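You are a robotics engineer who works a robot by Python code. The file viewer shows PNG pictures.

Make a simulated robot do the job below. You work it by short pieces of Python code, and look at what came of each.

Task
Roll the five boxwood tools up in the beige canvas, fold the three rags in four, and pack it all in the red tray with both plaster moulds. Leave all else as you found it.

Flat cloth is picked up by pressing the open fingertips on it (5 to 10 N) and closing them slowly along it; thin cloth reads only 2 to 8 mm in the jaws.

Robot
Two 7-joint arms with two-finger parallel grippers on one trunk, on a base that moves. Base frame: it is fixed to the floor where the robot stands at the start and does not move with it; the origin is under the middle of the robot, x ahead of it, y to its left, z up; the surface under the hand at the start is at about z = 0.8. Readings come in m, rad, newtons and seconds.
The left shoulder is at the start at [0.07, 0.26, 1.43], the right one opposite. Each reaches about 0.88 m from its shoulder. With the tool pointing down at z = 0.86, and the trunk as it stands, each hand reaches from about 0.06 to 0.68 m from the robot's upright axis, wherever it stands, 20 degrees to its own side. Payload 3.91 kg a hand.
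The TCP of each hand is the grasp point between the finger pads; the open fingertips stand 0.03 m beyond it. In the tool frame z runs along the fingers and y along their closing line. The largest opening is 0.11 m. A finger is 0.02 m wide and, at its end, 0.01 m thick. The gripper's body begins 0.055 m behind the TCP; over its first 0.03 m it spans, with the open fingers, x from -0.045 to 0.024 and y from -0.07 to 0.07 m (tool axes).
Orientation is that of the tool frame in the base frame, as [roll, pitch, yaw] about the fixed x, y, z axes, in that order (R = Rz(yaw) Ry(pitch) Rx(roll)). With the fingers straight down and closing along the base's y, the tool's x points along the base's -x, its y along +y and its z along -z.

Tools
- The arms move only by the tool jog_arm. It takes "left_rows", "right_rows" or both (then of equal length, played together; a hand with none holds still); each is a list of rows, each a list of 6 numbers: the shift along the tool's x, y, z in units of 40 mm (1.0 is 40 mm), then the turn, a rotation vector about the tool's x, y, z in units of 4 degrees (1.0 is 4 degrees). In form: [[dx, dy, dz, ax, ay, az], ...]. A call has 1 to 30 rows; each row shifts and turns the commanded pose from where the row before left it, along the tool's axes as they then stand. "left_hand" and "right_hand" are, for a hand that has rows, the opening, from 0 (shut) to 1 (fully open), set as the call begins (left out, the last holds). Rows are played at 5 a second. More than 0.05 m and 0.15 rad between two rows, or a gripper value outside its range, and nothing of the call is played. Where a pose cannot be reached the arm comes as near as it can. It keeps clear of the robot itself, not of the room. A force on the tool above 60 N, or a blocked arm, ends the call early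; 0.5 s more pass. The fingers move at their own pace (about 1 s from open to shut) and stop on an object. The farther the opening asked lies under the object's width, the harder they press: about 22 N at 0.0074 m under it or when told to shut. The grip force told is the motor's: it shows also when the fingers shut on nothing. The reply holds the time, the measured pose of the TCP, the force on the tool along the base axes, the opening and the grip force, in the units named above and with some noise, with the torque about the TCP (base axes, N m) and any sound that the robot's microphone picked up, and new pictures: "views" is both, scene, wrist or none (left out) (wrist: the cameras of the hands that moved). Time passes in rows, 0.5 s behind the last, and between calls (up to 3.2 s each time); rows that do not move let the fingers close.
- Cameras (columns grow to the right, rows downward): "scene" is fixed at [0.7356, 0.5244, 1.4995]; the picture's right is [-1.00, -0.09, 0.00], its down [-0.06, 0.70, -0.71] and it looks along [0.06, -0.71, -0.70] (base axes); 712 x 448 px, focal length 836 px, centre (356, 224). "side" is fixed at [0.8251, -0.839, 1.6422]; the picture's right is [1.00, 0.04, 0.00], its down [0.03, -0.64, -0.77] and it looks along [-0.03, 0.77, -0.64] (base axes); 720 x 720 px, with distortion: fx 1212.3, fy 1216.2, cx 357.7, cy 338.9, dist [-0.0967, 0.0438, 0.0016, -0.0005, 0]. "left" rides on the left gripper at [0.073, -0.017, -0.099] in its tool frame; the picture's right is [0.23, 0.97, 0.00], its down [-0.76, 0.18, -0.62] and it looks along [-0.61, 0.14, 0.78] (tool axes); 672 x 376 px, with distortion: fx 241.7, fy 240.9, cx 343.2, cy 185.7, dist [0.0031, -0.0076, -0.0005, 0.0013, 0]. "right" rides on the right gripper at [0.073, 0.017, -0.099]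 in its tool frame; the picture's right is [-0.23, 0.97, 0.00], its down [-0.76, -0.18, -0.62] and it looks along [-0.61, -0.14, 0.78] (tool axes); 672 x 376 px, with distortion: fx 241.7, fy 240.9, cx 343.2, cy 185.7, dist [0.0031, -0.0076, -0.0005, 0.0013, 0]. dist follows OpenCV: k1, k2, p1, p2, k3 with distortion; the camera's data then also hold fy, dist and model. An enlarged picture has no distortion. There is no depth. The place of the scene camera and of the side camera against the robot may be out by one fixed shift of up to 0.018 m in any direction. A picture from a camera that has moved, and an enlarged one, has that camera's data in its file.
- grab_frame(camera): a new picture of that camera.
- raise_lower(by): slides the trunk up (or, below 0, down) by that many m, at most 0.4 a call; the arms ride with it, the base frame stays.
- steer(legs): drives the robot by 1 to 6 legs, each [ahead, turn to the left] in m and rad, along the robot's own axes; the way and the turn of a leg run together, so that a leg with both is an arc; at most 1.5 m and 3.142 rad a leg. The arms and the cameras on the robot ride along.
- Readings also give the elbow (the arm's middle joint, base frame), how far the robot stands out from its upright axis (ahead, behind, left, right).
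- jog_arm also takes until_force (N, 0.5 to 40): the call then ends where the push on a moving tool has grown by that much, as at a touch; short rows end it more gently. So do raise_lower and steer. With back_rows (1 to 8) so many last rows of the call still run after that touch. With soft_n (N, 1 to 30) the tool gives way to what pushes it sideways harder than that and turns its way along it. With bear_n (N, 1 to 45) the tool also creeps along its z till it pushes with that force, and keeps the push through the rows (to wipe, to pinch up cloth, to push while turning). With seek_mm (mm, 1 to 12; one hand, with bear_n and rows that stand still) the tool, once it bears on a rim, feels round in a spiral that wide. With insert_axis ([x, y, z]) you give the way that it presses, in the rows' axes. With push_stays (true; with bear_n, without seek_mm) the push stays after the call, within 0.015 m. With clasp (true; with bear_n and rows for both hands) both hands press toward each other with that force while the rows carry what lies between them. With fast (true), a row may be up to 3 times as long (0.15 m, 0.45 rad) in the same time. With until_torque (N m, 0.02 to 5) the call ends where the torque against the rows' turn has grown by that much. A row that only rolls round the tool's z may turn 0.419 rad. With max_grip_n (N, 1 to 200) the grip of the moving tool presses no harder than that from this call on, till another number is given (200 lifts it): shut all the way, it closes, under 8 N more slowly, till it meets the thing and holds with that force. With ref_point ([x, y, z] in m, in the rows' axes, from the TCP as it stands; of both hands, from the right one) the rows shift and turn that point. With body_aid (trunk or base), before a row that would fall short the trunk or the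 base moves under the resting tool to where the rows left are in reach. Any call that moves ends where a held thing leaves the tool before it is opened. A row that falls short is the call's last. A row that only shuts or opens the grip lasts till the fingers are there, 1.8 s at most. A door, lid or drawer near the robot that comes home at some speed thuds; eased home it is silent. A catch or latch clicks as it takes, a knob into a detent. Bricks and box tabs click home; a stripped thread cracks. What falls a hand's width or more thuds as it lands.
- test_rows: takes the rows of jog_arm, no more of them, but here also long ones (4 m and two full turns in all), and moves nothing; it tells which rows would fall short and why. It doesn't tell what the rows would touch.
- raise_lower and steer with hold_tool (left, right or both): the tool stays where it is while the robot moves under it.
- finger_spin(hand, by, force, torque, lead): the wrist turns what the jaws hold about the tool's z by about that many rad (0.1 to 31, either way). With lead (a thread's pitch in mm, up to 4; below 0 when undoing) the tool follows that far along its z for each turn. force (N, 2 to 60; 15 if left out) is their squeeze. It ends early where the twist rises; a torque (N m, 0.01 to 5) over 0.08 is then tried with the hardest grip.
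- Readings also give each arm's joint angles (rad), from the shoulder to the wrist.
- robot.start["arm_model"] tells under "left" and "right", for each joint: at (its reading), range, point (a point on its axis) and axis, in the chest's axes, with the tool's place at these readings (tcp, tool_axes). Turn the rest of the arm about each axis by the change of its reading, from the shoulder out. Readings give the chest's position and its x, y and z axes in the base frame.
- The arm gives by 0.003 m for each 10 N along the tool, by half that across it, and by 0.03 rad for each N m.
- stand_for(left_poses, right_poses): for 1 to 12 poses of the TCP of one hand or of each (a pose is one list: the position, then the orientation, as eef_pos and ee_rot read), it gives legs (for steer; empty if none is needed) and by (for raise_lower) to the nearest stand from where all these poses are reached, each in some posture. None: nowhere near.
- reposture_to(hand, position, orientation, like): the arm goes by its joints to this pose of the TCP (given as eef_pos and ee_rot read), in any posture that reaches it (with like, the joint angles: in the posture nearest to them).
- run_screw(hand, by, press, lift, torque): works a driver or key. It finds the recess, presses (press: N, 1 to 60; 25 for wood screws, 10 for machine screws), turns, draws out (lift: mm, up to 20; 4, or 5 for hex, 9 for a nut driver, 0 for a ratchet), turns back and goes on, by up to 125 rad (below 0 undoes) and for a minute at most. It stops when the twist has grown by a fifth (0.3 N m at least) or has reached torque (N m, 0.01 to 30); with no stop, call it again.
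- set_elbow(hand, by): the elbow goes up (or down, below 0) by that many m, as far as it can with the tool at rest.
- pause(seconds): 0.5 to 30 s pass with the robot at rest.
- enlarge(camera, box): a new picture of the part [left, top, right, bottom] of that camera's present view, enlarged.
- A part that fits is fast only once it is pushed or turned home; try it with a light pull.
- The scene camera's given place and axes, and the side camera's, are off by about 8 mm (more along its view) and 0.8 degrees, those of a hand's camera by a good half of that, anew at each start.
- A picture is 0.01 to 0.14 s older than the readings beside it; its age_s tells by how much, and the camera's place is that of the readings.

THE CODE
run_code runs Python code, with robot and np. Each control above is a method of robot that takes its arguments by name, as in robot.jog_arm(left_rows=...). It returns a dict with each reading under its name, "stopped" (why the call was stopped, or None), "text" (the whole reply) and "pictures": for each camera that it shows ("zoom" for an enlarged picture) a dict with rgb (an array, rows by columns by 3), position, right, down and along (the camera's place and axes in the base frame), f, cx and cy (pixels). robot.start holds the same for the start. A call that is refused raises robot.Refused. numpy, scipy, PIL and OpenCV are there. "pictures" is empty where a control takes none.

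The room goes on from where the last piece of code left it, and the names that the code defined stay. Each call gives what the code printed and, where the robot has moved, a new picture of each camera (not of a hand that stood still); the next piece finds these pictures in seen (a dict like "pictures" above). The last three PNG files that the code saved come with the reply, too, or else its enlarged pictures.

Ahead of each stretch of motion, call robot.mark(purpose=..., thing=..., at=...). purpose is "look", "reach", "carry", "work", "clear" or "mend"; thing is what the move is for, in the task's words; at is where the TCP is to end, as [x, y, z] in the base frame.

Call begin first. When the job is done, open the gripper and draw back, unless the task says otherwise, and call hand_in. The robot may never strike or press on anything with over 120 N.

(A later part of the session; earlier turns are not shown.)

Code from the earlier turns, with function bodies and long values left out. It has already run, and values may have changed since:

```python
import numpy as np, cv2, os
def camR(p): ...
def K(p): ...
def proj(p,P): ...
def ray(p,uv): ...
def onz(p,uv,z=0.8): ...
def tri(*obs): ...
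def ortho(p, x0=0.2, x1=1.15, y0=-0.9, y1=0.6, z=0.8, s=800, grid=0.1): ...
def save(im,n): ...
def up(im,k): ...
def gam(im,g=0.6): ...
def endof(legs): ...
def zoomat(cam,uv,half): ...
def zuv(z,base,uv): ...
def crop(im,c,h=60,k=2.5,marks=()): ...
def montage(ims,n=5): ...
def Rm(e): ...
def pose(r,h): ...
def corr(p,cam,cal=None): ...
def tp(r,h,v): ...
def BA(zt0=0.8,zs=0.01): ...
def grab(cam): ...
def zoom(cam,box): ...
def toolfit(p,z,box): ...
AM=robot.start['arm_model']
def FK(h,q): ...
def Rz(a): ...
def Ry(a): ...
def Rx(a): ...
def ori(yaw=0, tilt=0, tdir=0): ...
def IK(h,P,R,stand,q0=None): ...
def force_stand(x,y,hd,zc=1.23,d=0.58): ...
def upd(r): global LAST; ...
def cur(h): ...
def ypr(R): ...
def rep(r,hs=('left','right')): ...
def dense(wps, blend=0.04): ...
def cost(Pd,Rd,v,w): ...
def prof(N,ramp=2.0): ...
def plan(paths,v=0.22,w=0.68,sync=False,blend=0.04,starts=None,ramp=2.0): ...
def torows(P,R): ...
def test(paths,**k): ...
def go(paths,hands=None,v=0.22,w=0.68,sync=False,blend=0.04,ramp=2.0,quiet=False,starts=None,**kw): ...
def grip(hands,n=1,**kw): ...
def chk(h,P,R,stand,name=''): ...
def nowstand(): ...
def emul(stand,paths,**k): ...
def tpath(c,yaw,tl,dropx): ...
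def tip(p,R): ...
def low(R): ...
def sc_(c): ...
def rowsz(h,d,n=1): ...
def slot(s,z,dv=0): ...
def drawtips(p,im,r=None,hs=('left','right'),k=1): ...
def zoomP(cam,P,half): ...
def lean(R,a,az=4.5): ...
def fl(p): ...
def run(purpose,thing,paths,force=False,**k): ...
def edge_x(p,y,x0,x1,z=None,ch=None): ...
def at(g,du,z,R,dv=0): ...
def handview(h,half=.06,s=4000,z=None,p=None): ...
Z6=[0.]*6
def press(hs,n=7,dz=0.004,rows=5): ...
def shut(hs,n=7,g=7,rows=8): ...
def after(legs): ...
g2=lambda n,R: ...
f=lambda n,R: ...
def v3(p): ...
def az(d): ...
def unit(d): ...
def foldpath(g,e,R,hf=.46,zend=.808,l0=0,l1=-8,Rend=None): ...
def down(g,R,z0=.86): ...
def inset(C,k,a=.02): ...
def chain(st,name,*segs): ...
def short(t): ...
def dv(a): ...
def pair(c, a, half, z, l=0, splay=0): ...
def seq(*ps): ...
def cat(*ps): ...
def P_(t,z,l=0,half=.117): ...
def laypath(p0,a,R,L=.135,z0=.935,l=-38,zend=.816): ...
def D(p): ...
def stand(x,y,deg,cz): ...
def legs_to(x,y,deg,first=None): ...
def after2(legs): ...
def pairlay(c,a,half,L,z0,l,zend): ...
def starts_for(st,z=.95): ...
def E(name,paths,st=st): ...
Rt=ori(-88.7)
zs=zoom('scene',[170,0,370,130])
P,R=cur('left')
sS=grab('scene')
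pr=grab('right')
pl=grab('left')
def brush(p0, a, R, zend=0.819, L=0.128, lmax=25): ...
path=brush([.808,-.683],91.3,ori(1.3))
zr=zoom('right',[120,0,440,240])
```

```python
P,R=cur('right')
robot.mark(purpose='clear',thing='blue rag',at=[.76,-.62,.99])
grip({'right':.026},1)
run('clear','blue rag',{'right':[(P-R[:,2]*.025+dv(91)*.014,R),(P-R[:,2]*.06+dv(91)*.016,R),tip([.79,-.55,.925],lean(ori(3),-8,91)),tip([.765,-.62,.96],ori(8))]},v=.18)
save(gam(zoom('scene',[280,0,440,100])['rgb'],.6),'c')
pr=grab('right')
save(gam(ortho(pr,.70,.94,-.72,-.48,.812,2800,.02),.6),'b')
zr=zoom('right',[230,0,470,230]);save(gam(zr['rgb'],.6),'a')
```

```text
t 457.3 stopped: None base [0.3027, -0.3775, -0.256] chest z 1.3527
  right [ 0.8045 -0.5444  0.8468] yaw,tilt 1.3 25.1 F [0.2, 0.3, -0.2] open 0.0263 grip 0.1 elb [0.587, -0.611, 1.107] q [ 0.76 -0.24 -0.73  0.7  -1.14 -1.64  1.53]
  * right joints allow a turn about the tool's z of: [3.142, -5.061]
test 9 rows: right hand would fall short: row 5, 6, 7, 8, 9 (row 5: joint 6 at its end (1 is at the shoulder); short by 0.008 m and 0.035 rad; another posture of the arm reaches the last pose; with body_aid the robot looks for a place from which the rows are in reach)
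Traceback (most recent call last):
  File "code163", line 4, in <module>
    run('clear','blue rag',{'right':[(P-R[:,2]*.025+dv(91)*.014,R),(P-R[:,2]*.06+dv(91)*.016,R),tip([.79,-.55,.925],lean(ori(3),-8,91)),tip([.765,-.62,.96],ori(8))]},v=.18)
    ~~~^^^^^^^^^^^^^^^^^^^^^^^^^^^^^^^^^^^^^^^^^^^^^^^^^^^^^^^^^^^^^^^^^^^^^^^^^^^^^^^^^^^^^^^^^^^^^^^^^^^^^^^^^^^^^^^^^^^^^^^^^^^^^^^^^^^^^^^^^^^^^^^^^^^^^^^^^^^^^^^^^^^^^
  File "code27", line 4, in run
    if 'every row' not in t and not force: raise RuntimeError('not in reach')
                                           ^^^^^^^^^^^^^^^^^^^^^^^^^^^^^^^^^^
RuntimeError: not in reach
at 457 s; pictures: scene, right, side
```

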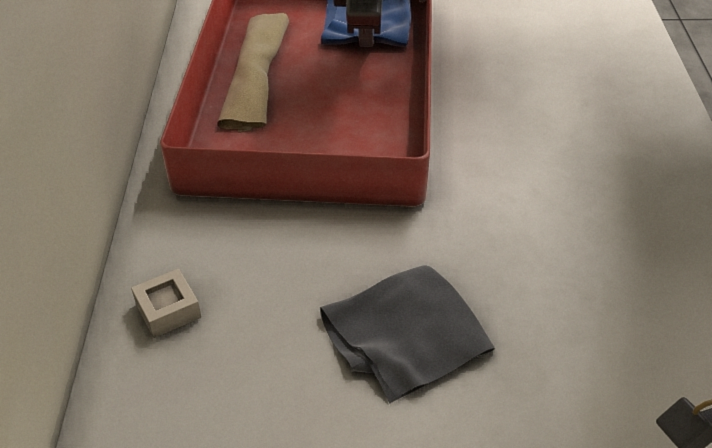

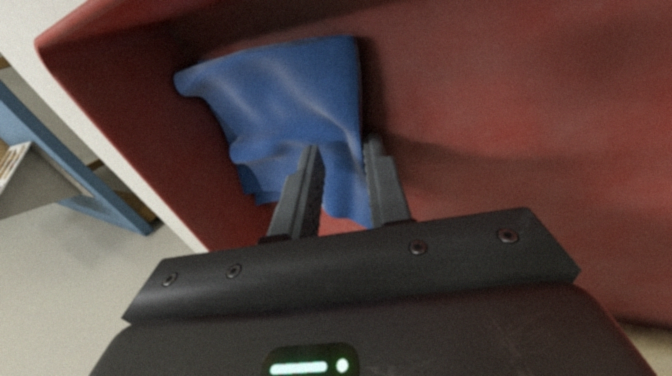

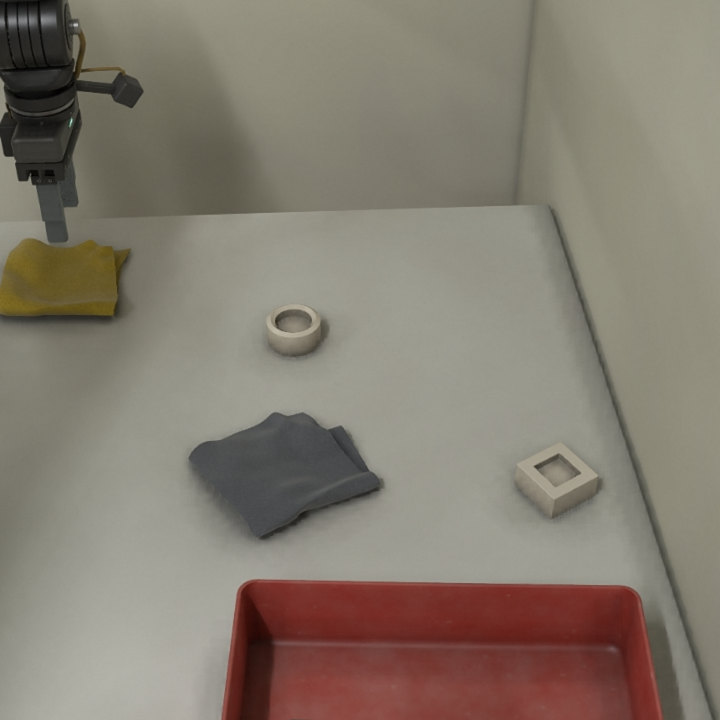

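```python
def ret(l1,l2,end,yaw):
    return [(P-R[:,2]*.025+dv(91)*.014,lean(R,3,0)),(P-R[:,2]*.06+dv(91)*.016,lean(R,l1,0)),tip([.80,-.54,.925],lean(lean(ori(3),-15,91),l2*.8,0)),tip(end,lean(ori(yaw),l2,0))]
for l1,l2,end,yaw in [(6,15,[.79,-.63,.96],8),(8,22,[.80,-.63,.96],8),(10,30,[.81,-.63,.96],8)]:
    test({'right':ret(l1,l2,end,yaw)},v=.18)
print(np.array(AM['right']['range']).round(2))
```

```text
test 9 rows: every row is in reach
test 9 rows: every row is in reach
test 9 rows: every row is in reach
[[-1.15  2.97]
 [-0.4   2.57]
 [-2.57  2.57]
 [ 0.03  2.51]
 [-1.47  1.47]
 [-2.01  2.01]
 [-3.    3.  ]]
at 457 s; pictures: scene, side
```

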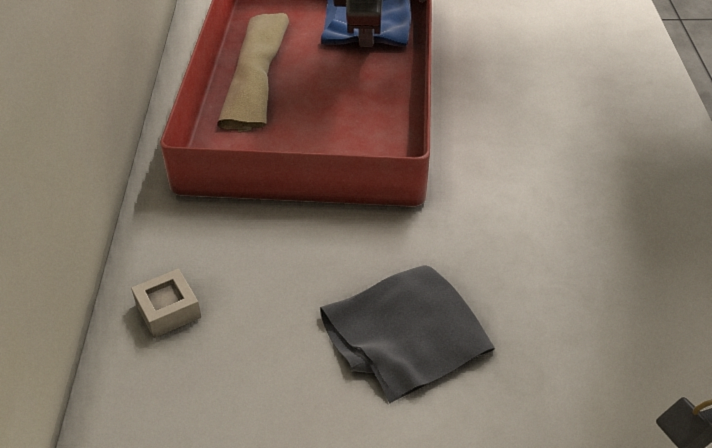

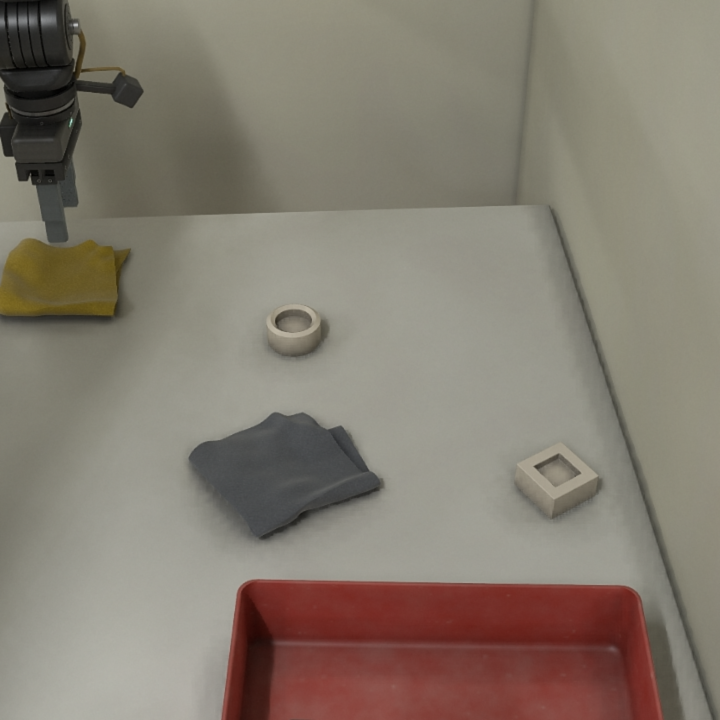

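```python
cy=np.array([.44,.2335,0]);Ry_=ori(-177)
run('reach','yellow rag',{'left':[tip(cy+[.005,0,.87],Ry_),tip(cy+[0,0,.814],Ry_)],'right':ret(6,15,[.79,-.69,.96],8)},hands={'left':.045},v=.18)
save(gam(zoom('scene',[280,0,440,100])['rgb'],.6),'c')
pr=grab('right')
zr=zoom('right',[300,0,560,230]);save(gam(montage([zr['rgb'],ortho(pr,.70,.94,-.72,-.48,.812,2000,.02)],2),.6),'a')
save(gam(handview('left',.09,3500,z=.808),.7),'b')
```

```text
test 10 rows: every row is in reach
t 461.3 stopped: None base [0.3027, -0.3775, -0.256] chest z 1.3523
  left [0.4398 0.2325 0.8442] yaw,tilt -176.8 0.4 F [-0.1, -0.1, 0.0] open 0.0459 grip 0.1 elb [0.281, 0.196, 1.281] q [ 1.76  2.32 -2.54  1.7  -0.75 -0.22 -1.9 ]
  right [ 0.7821 -0.6907  0.9888] yaw,tilt 7.9 15.0 F [0.4, -0.1, -0.2] open 0.0263 grip 0.1 elb [0.603, -0.875, 1.341] q [ 1.57  0.46 -1.98  1.78 -1.03 -0.3   2.44]
  * left joints allow a turn about the tool's z of: [1.047, -5.061] | right joints allow a turn about the tool's z of: [0.524, -5.585]
at 461 s; pictures: scene, right, left, side, c.png, a.png, b.png
```

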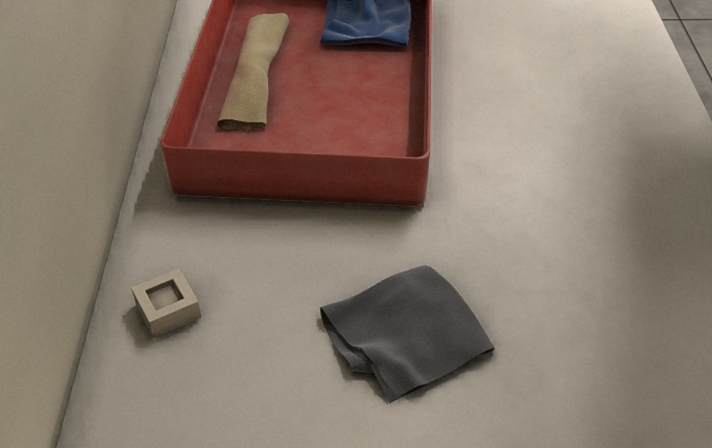

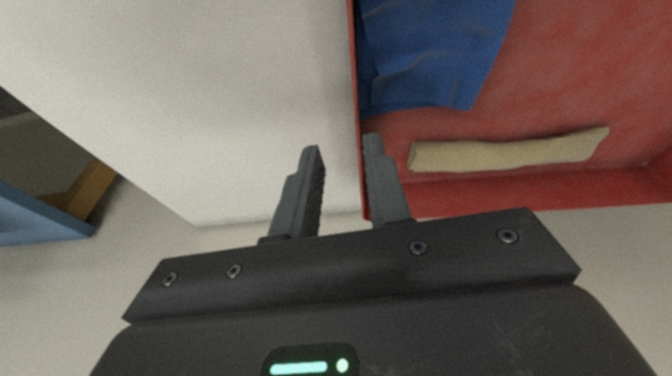

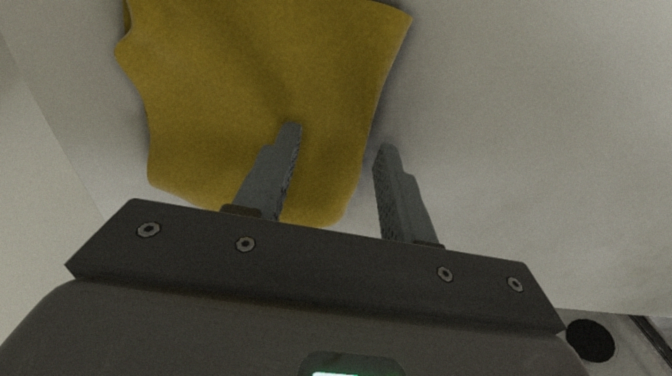

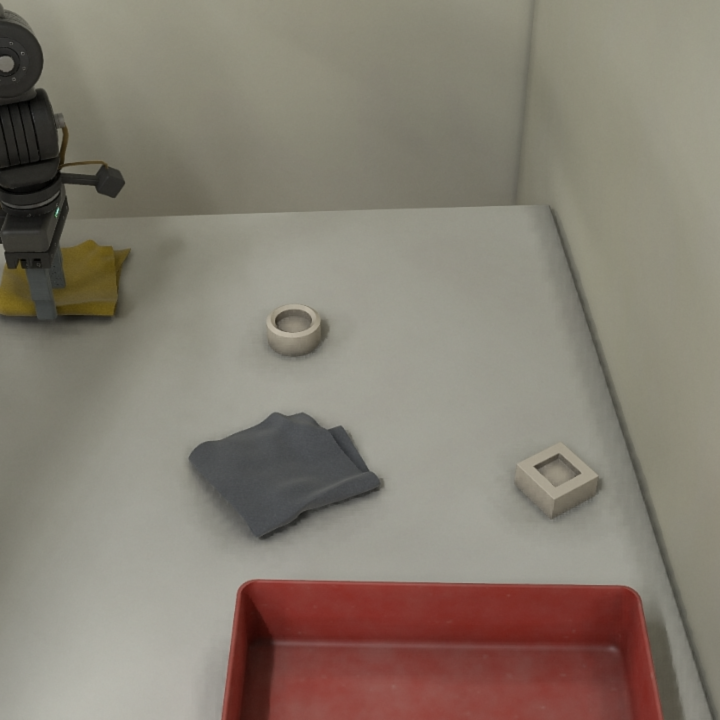

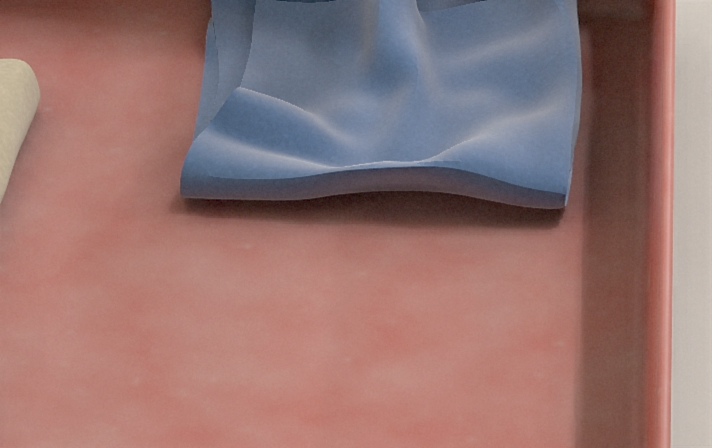

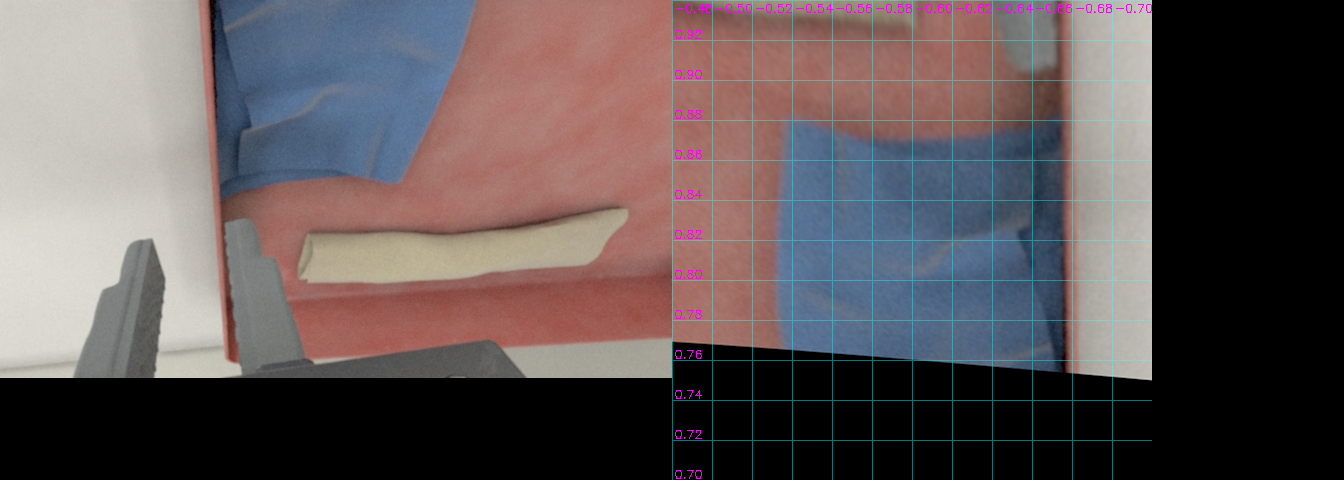

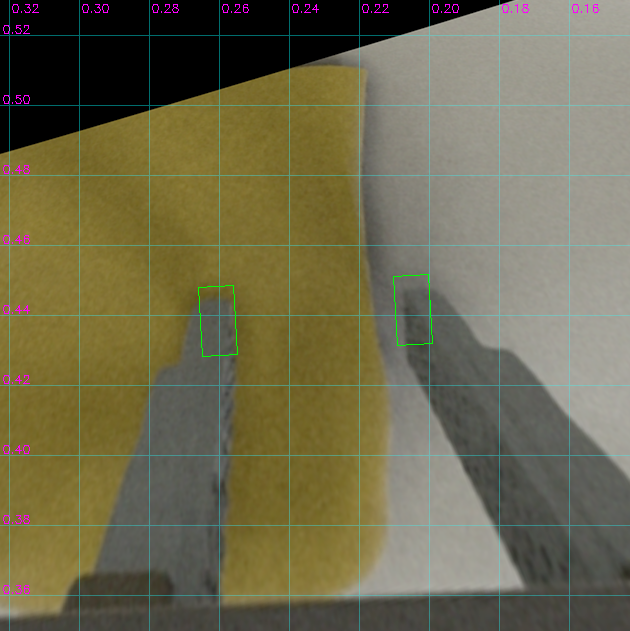

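```python
cy=np.array([.44,.2355,0])
t=test({'left':[tip(cy+[0,0,.80],Ry_)]});assert 'every' in t
robot.mark(purpose='reach',thing='yellow rag',at=fl(cy+[0,0,.834]))
go({'left':[tip(cy+[0,0,.809],Ry_)]},v=.1,quiet=True)
press(['left'],n=6,dz=.004,rows=4)
zd0=zoom('side',[0,220,150,340])
r=upd(robot.jog_arm(left_rows=[Z6]*3,left_hand=.014/.11,bear_n=6,max_grip_n=7.5));rep(r,['left'])
zd=zoom('side',[0,220,150,340]);save(gam(montage([zd0['rgb'],zd['rgb']],2),.7),'a')
```

```text
test 1 rows: every row is in reach
t 463.1 stopped: None base [0.3027, -0.3775, -0.256] chest z 1.3523
  left [0.4405 0.2363 0.8332] yaw,tilt -177.3 0.3 F [-1.3, -0.2, 5.3] open 0.0459 grip 0.0 elb [0.286, 0.196, 1.271] q [ 1.8   2.31 -2.57  1.66 -0.75 -0.23 -1.93]
  * left joints allow a turn about the tool's z of: [1.047, -5.061]
t 466.9 stopped: None base [0.3027, -0.3775, -0.256] chest z 1.3523
  left [0.4412 0.2357 0.8333] yaw,tilt -177.1 0.3 F [-0.5, -1.0, 5.8] open 0.0141 grip 2.9 elb [0.287, 0.196, 1.27] q [ 1.81  2.31 -2.57  1.66 -0.76 -0.23 -1.92]
  * left joints allow a turn about the tool's z of: [1.047, -5.061]
at 467 s; pictures: scene, left, side, a.png
```

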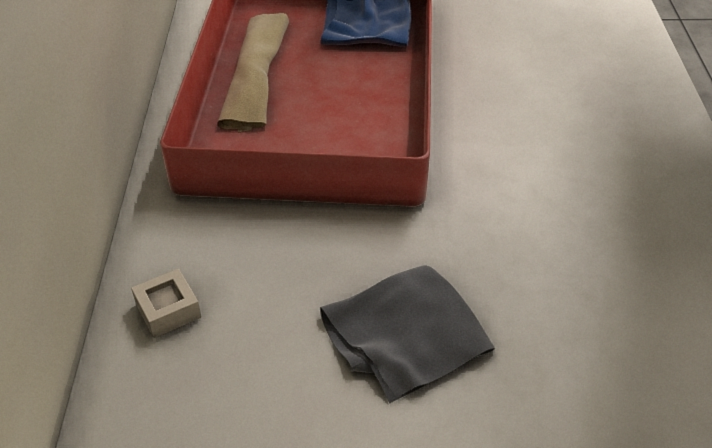

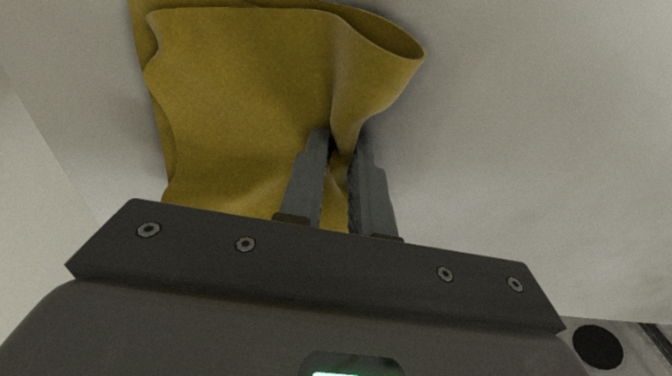

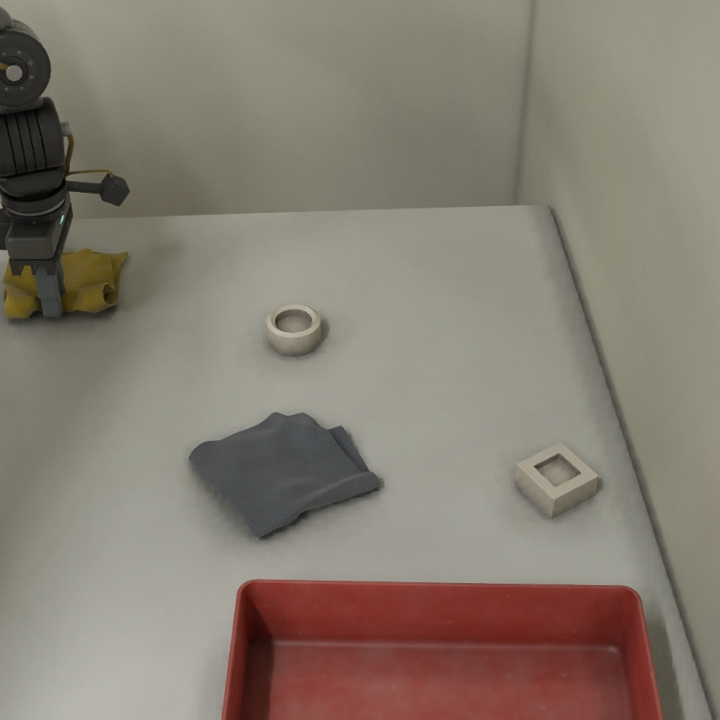

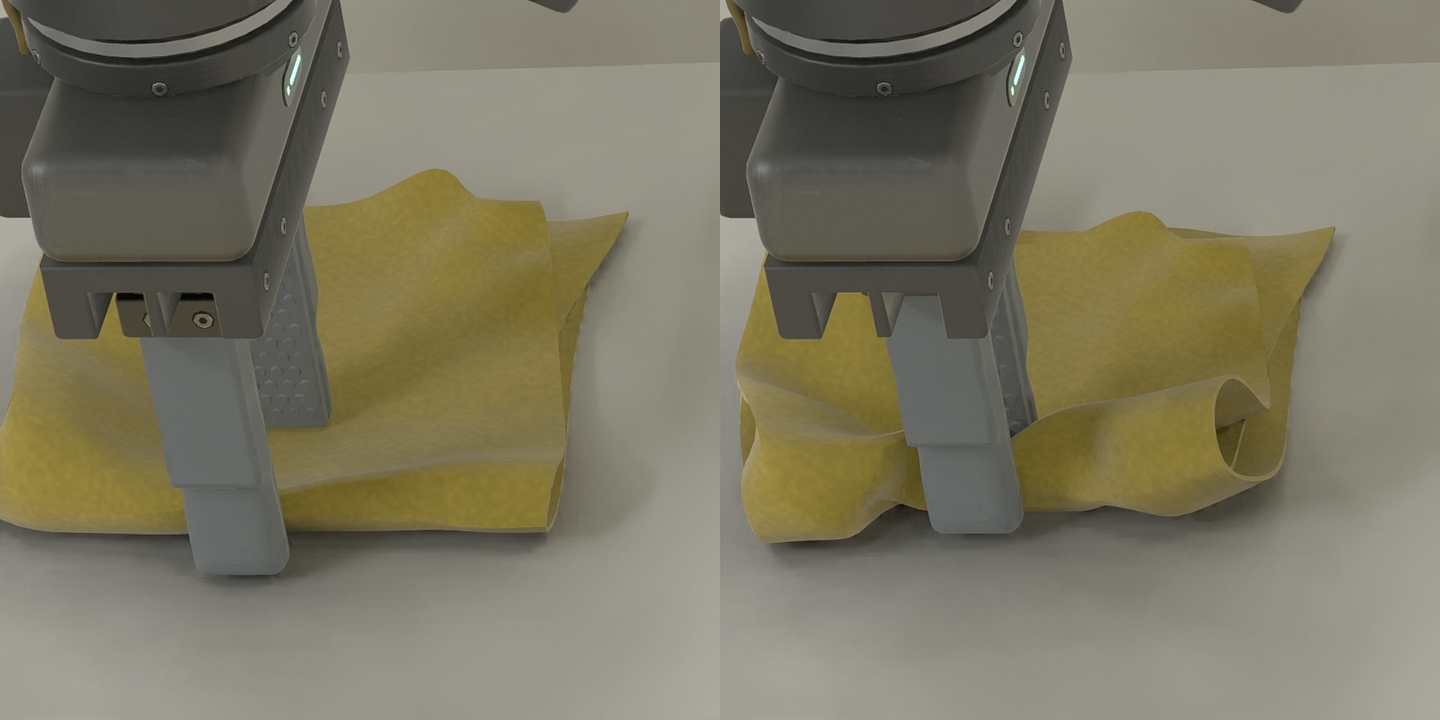

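```python
r=upd(robot.jog_arm(left_rows=[Z6]*3,left_hand=0.,bear_n=6,max_grip_n=18));rep(r,['left'])
zd1=zoom('side',[0,220,150,340])
run('carry','yellow rag',{'left':[tip(cy+[0,.004,.85],Ry_)]},v=.1)
zd=zoom('side',[0,200,150,340]);save(gam(montage([zd1['rgb'],zd['rgb']],2),.7),'a')
```

```text
t 468.1 stopped: None base [0.3027, -0.3775, -0.256] chest z 1.3523
  left [0.4412 0.2357 0.8333] yaw,tilt -177.3 0.1 F [-0.1, 0.3, 6.2] open 0.0037 grip 22.2 elb [0.286, 0.196, 1.271] q [ 1.8   2.31 -2.57  1.66 -0.76 -0.22 -1.93]
  * left joints allow a turn about the tool's z of: [1.047, -5.061]
test 5 rows: every row is in reach
t 469.5 stopped: None base [0.3027, -0.3775, -0.256] chest z 1.3525
  left [0.4396 0.2396 0.8783] yaw,tilt -176.7 0.2 F [0.0, -0.1, -0.1] open 0.0037 grip 21.9 elb [0.276, 0.198, 1.307] q [ 1.66  2.33 -2.42  1.77 -0.82 -0.2  -1.86]
  * left joints allow a turn about the tool's z of: [1.222, -5.061]
at 470 s; pictures: scene, left, side, a.png
```

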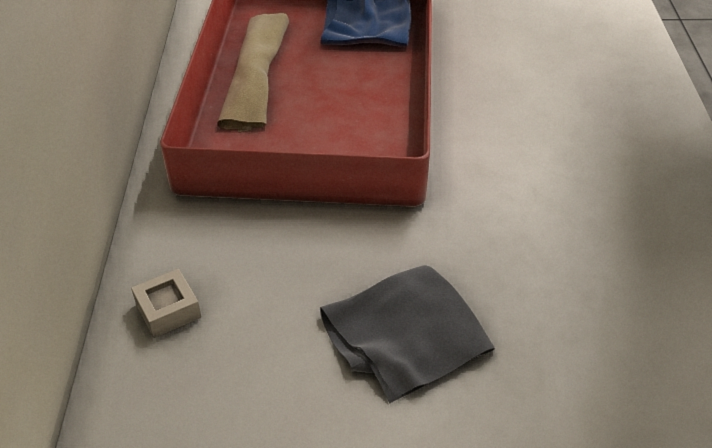

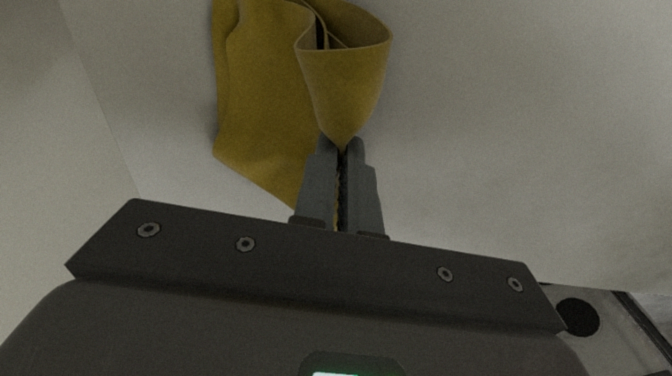

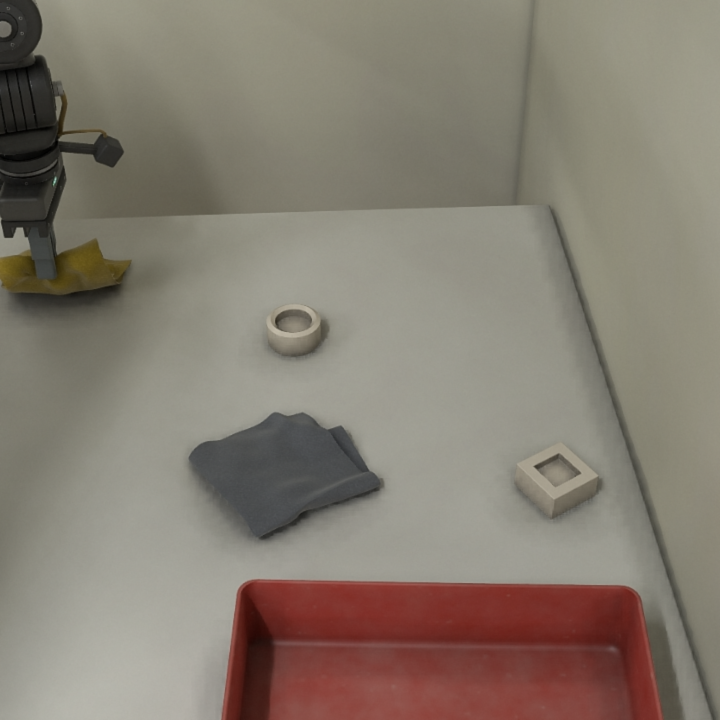

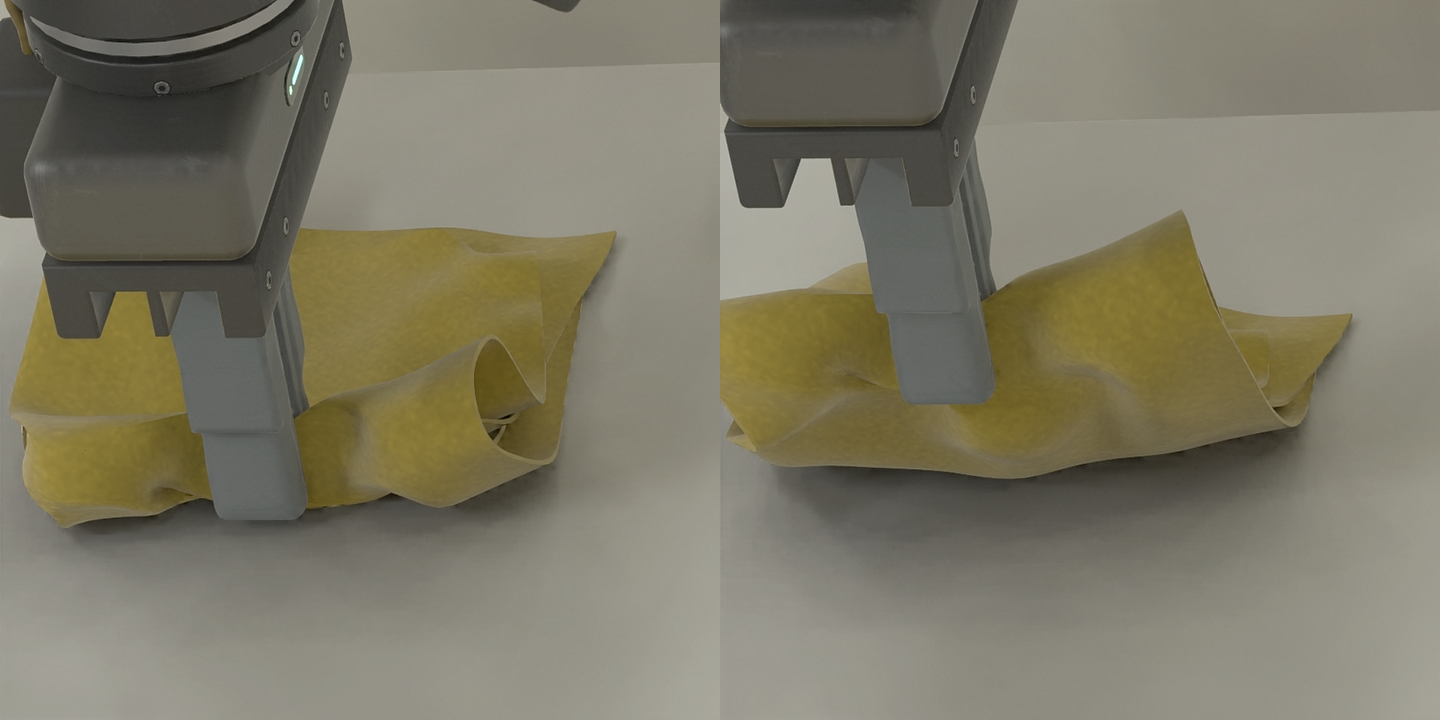

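```python
Ry2=ori(-178.7)
by=brush([.805,-.205],-88.7,Ry2,L=.135)
t=test({'left':[tip(cy+[0,.01,.92],Ry_),tip([.50,.19,.98],Ry_),tip([.78,-.07,.975],Ry2)]+by},v=.2);assert 'every' in t
run('carry','yellow rag',{'left':[tip(cy+[0,.01,.92],Ry_),tip([.50,.19,.98],Ry_),tip([.78,-.07,.975],Ry2),tip([.803,-.125,.955],lean(Ry2,-3,-88.7))]},v=.18)
c=cur('left')[0]-[0,0,.08]
save(gam(zoomP('scene',c,110)['rgb'],.7),'a');save(gam(zoomP('side',c,140)['rgb'],.7),'b')
```

```text
test 24 rows: every row is in reach
test 19 rows: every row is in reach
t 473.9 stopped: None base [0.3027, -0.3775, -0.256] chest z 1.3517
  left [ 0.8015 -0.1279  0.9836] yaw,tilt -178.9 3.1 F [-0.3, 0.0, 0.3] open 0.0037 grip 22.3 elb [0.748, 0.069, 1.334] q [ 1.54  0.93 -1.95  2.03 -1.27 -0.2  -0.21]
  * left joints allow a turn about the tool's z of: [2.793, -3.142]
at 475 s; pictures: scene, left, side, a.png, b.png
```

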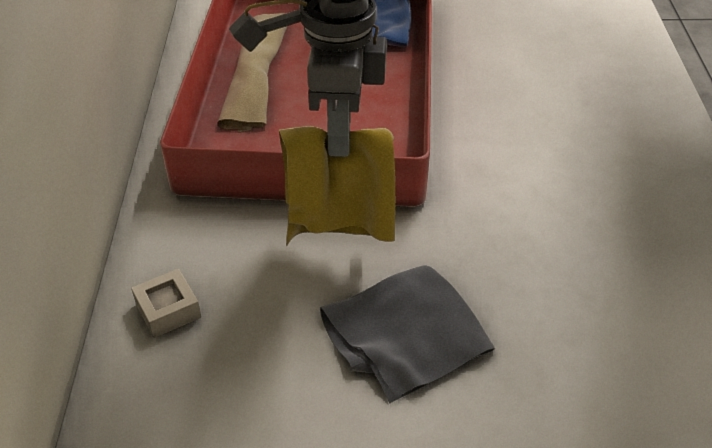

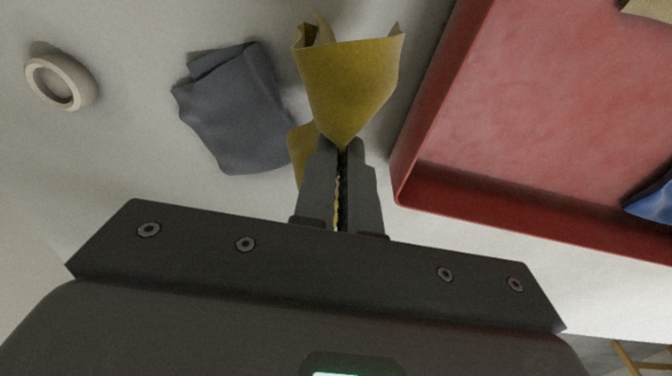

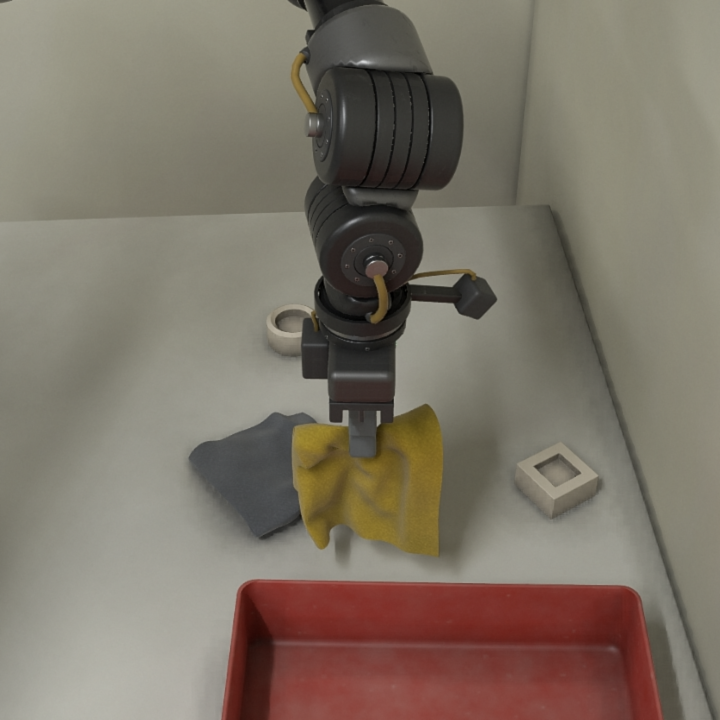

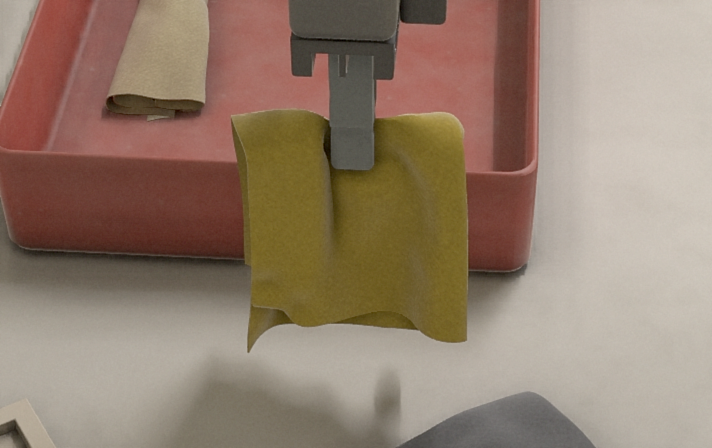

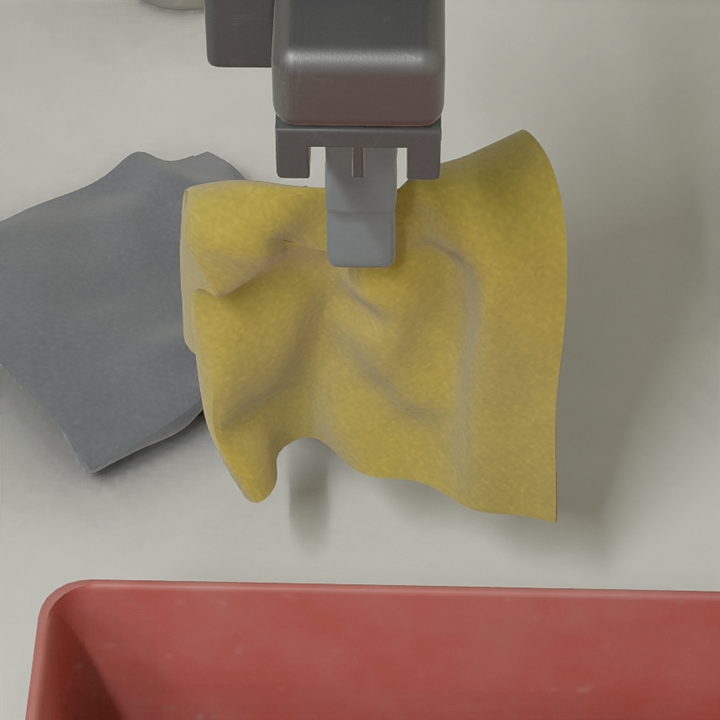

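```python
def brush(p0,a,R,zend=.819,L=.135,lmax=25):
    p0=v3(p0);d=dv(a)
    W=[(-.04,.934,12),(0,.91,18),(.048,.875,lmax),(.09,.838,lmax),(.11,zend+.004,lmax),(L,zend,lmax)]
    return [tip(p0+s*d+[0,0,z],lean(R,-min(l,lmax),a)) for s,z,l in W]
by=brush([.806,-.205],-88.7,Ry2,L=.137,lmax=22)
run('carry','yellow rag',{'left':by},v=.12,blend=.02)
save(gam(zoom('side',[230,560,480,720])['rgb'],.7),'c')
zl=zoom('left',[120,0,440,240]);save(gam(zl['rgb'],.6),'a')
```

```text
test 13 rows: every row is in reach
t 477.8 stopped: None base [0.3027, -0.3775, -0.256] chest z 1.3505
  left [ 0.8095 -0.3529  0.8469] yaw,tilt -178.5 21.9 F [-0.3, -0.3, -0.4] open 0.0037 grip 22.4 elb [0.774, -0.273, 1.242] q [ 1.33 -0.04 -2.22  1.16 -1.27  0.01 -0.  ]
  * left joints allow a turn about the tool's z of: [3.142, -3.142]
at 478 s; pictures: scene, left, side, c.png, a.png
```

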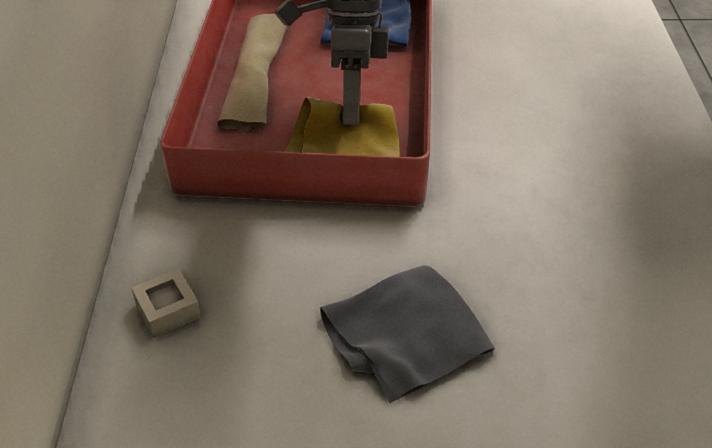

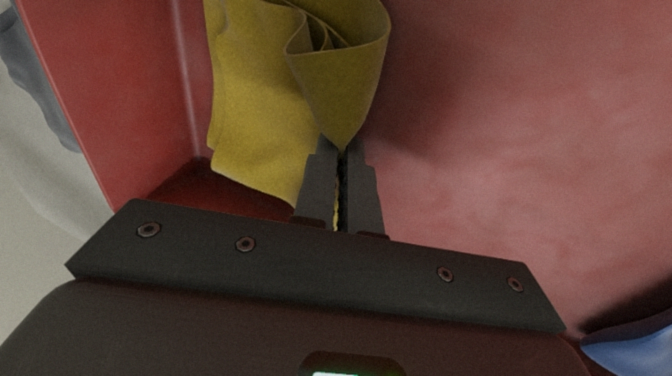

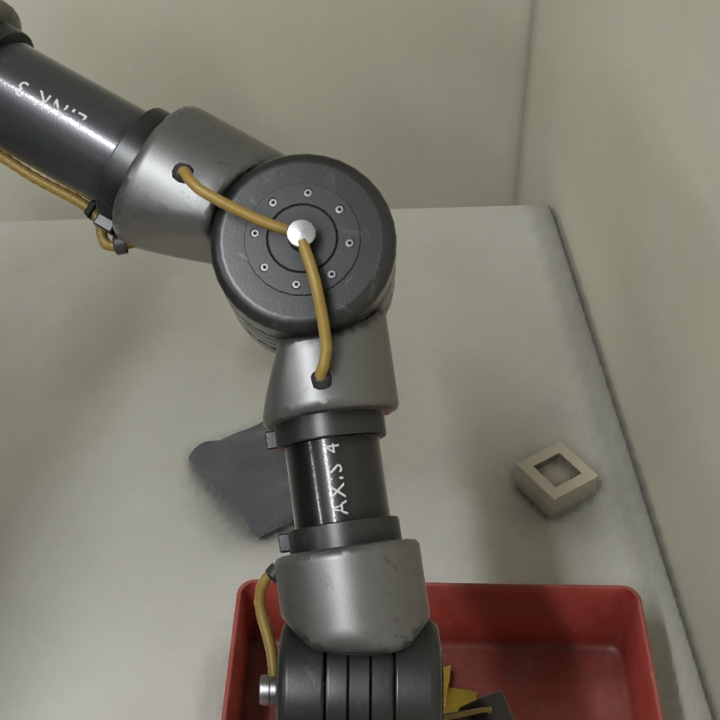

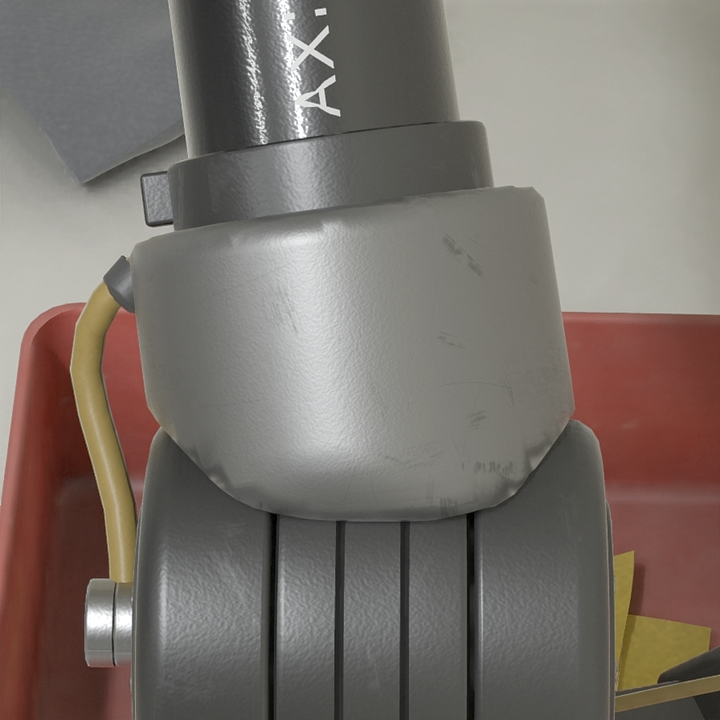

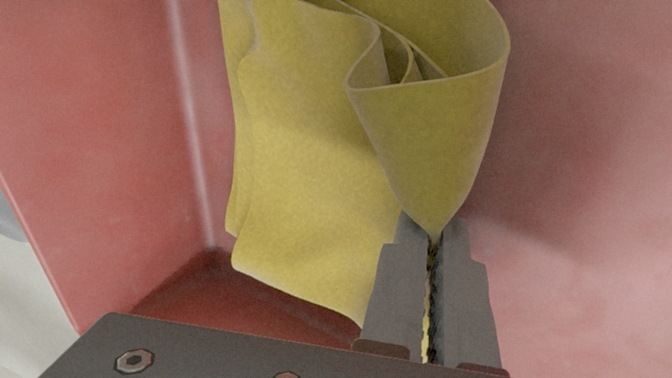

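```python
P,R=cur('left')
path=[(P-R[:,2]*.025+dv(-88.7)*.014,R),(P-R[:,2]*.06+dv(-88.7)*.016,R),tip([.805,-.35,.925],lean(Ry2,-8,-88.7)),tip([.78,-.17,.94],ori(-160)),tip([.745,-.04,.89],ori(-147))]
t=test({'left':path},v=.2);assert 'every' in t
robot.mark(purpose='clear',thing='yellow rag',at=fl(path[2][0]))
grip({'left':.026},1)
run('reach','grey rag',{'left':path},v=.2)
pl=grab('left')
save(gam(ortho(pl,.62,.86,-.14,.10,.808,2800,.02),.6),'b')
save(gam(zoom('side',[230,560,520,720])['rgb'],.7),'c')
save(gam(zoom('side',[170,390,400,560])['rgb'],.6),'a')
```

```text
test 14 rows: every row is in reach
t 478.5 stopped: None base [0.3027, -0.3775, -0.256] chest z 1.3505
  left [ 0.8095 -0.3521  0.8468] yaw,tilt -178.6 21.8 F [-0.2, -0.2, -0.1] open 0.0255 grip 0.1 elb [0.775, -0.273, 1.242] q [ 1.33 -0.03 -2.22  1.17 -1.27  0.01 -0.  ]
  * left joints allow a turn about the tool's z of: [3.142, -3.142]
test 14 rows: every row is in reach
t 481.9 stopped: None base [0.3027, -0.3775, -0.256] chest z 1.3518
  left [ 0.7452 -0.0403  0.9213] yaw,tilt -147.2 0.6 F [0.0, -0.4, 0.2] open 0.0255 grip 0.1 elb [0.683, 0.141, 1.32] q [ 1.49  1.18 -2.17  2.05 -0.97 -0.32  0.05]
  * left joints allow a turn about the tool's z of: [2.967, -2.967]
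at 482 s; pictures: scene, left, side, b.png, c.png, a.png
```

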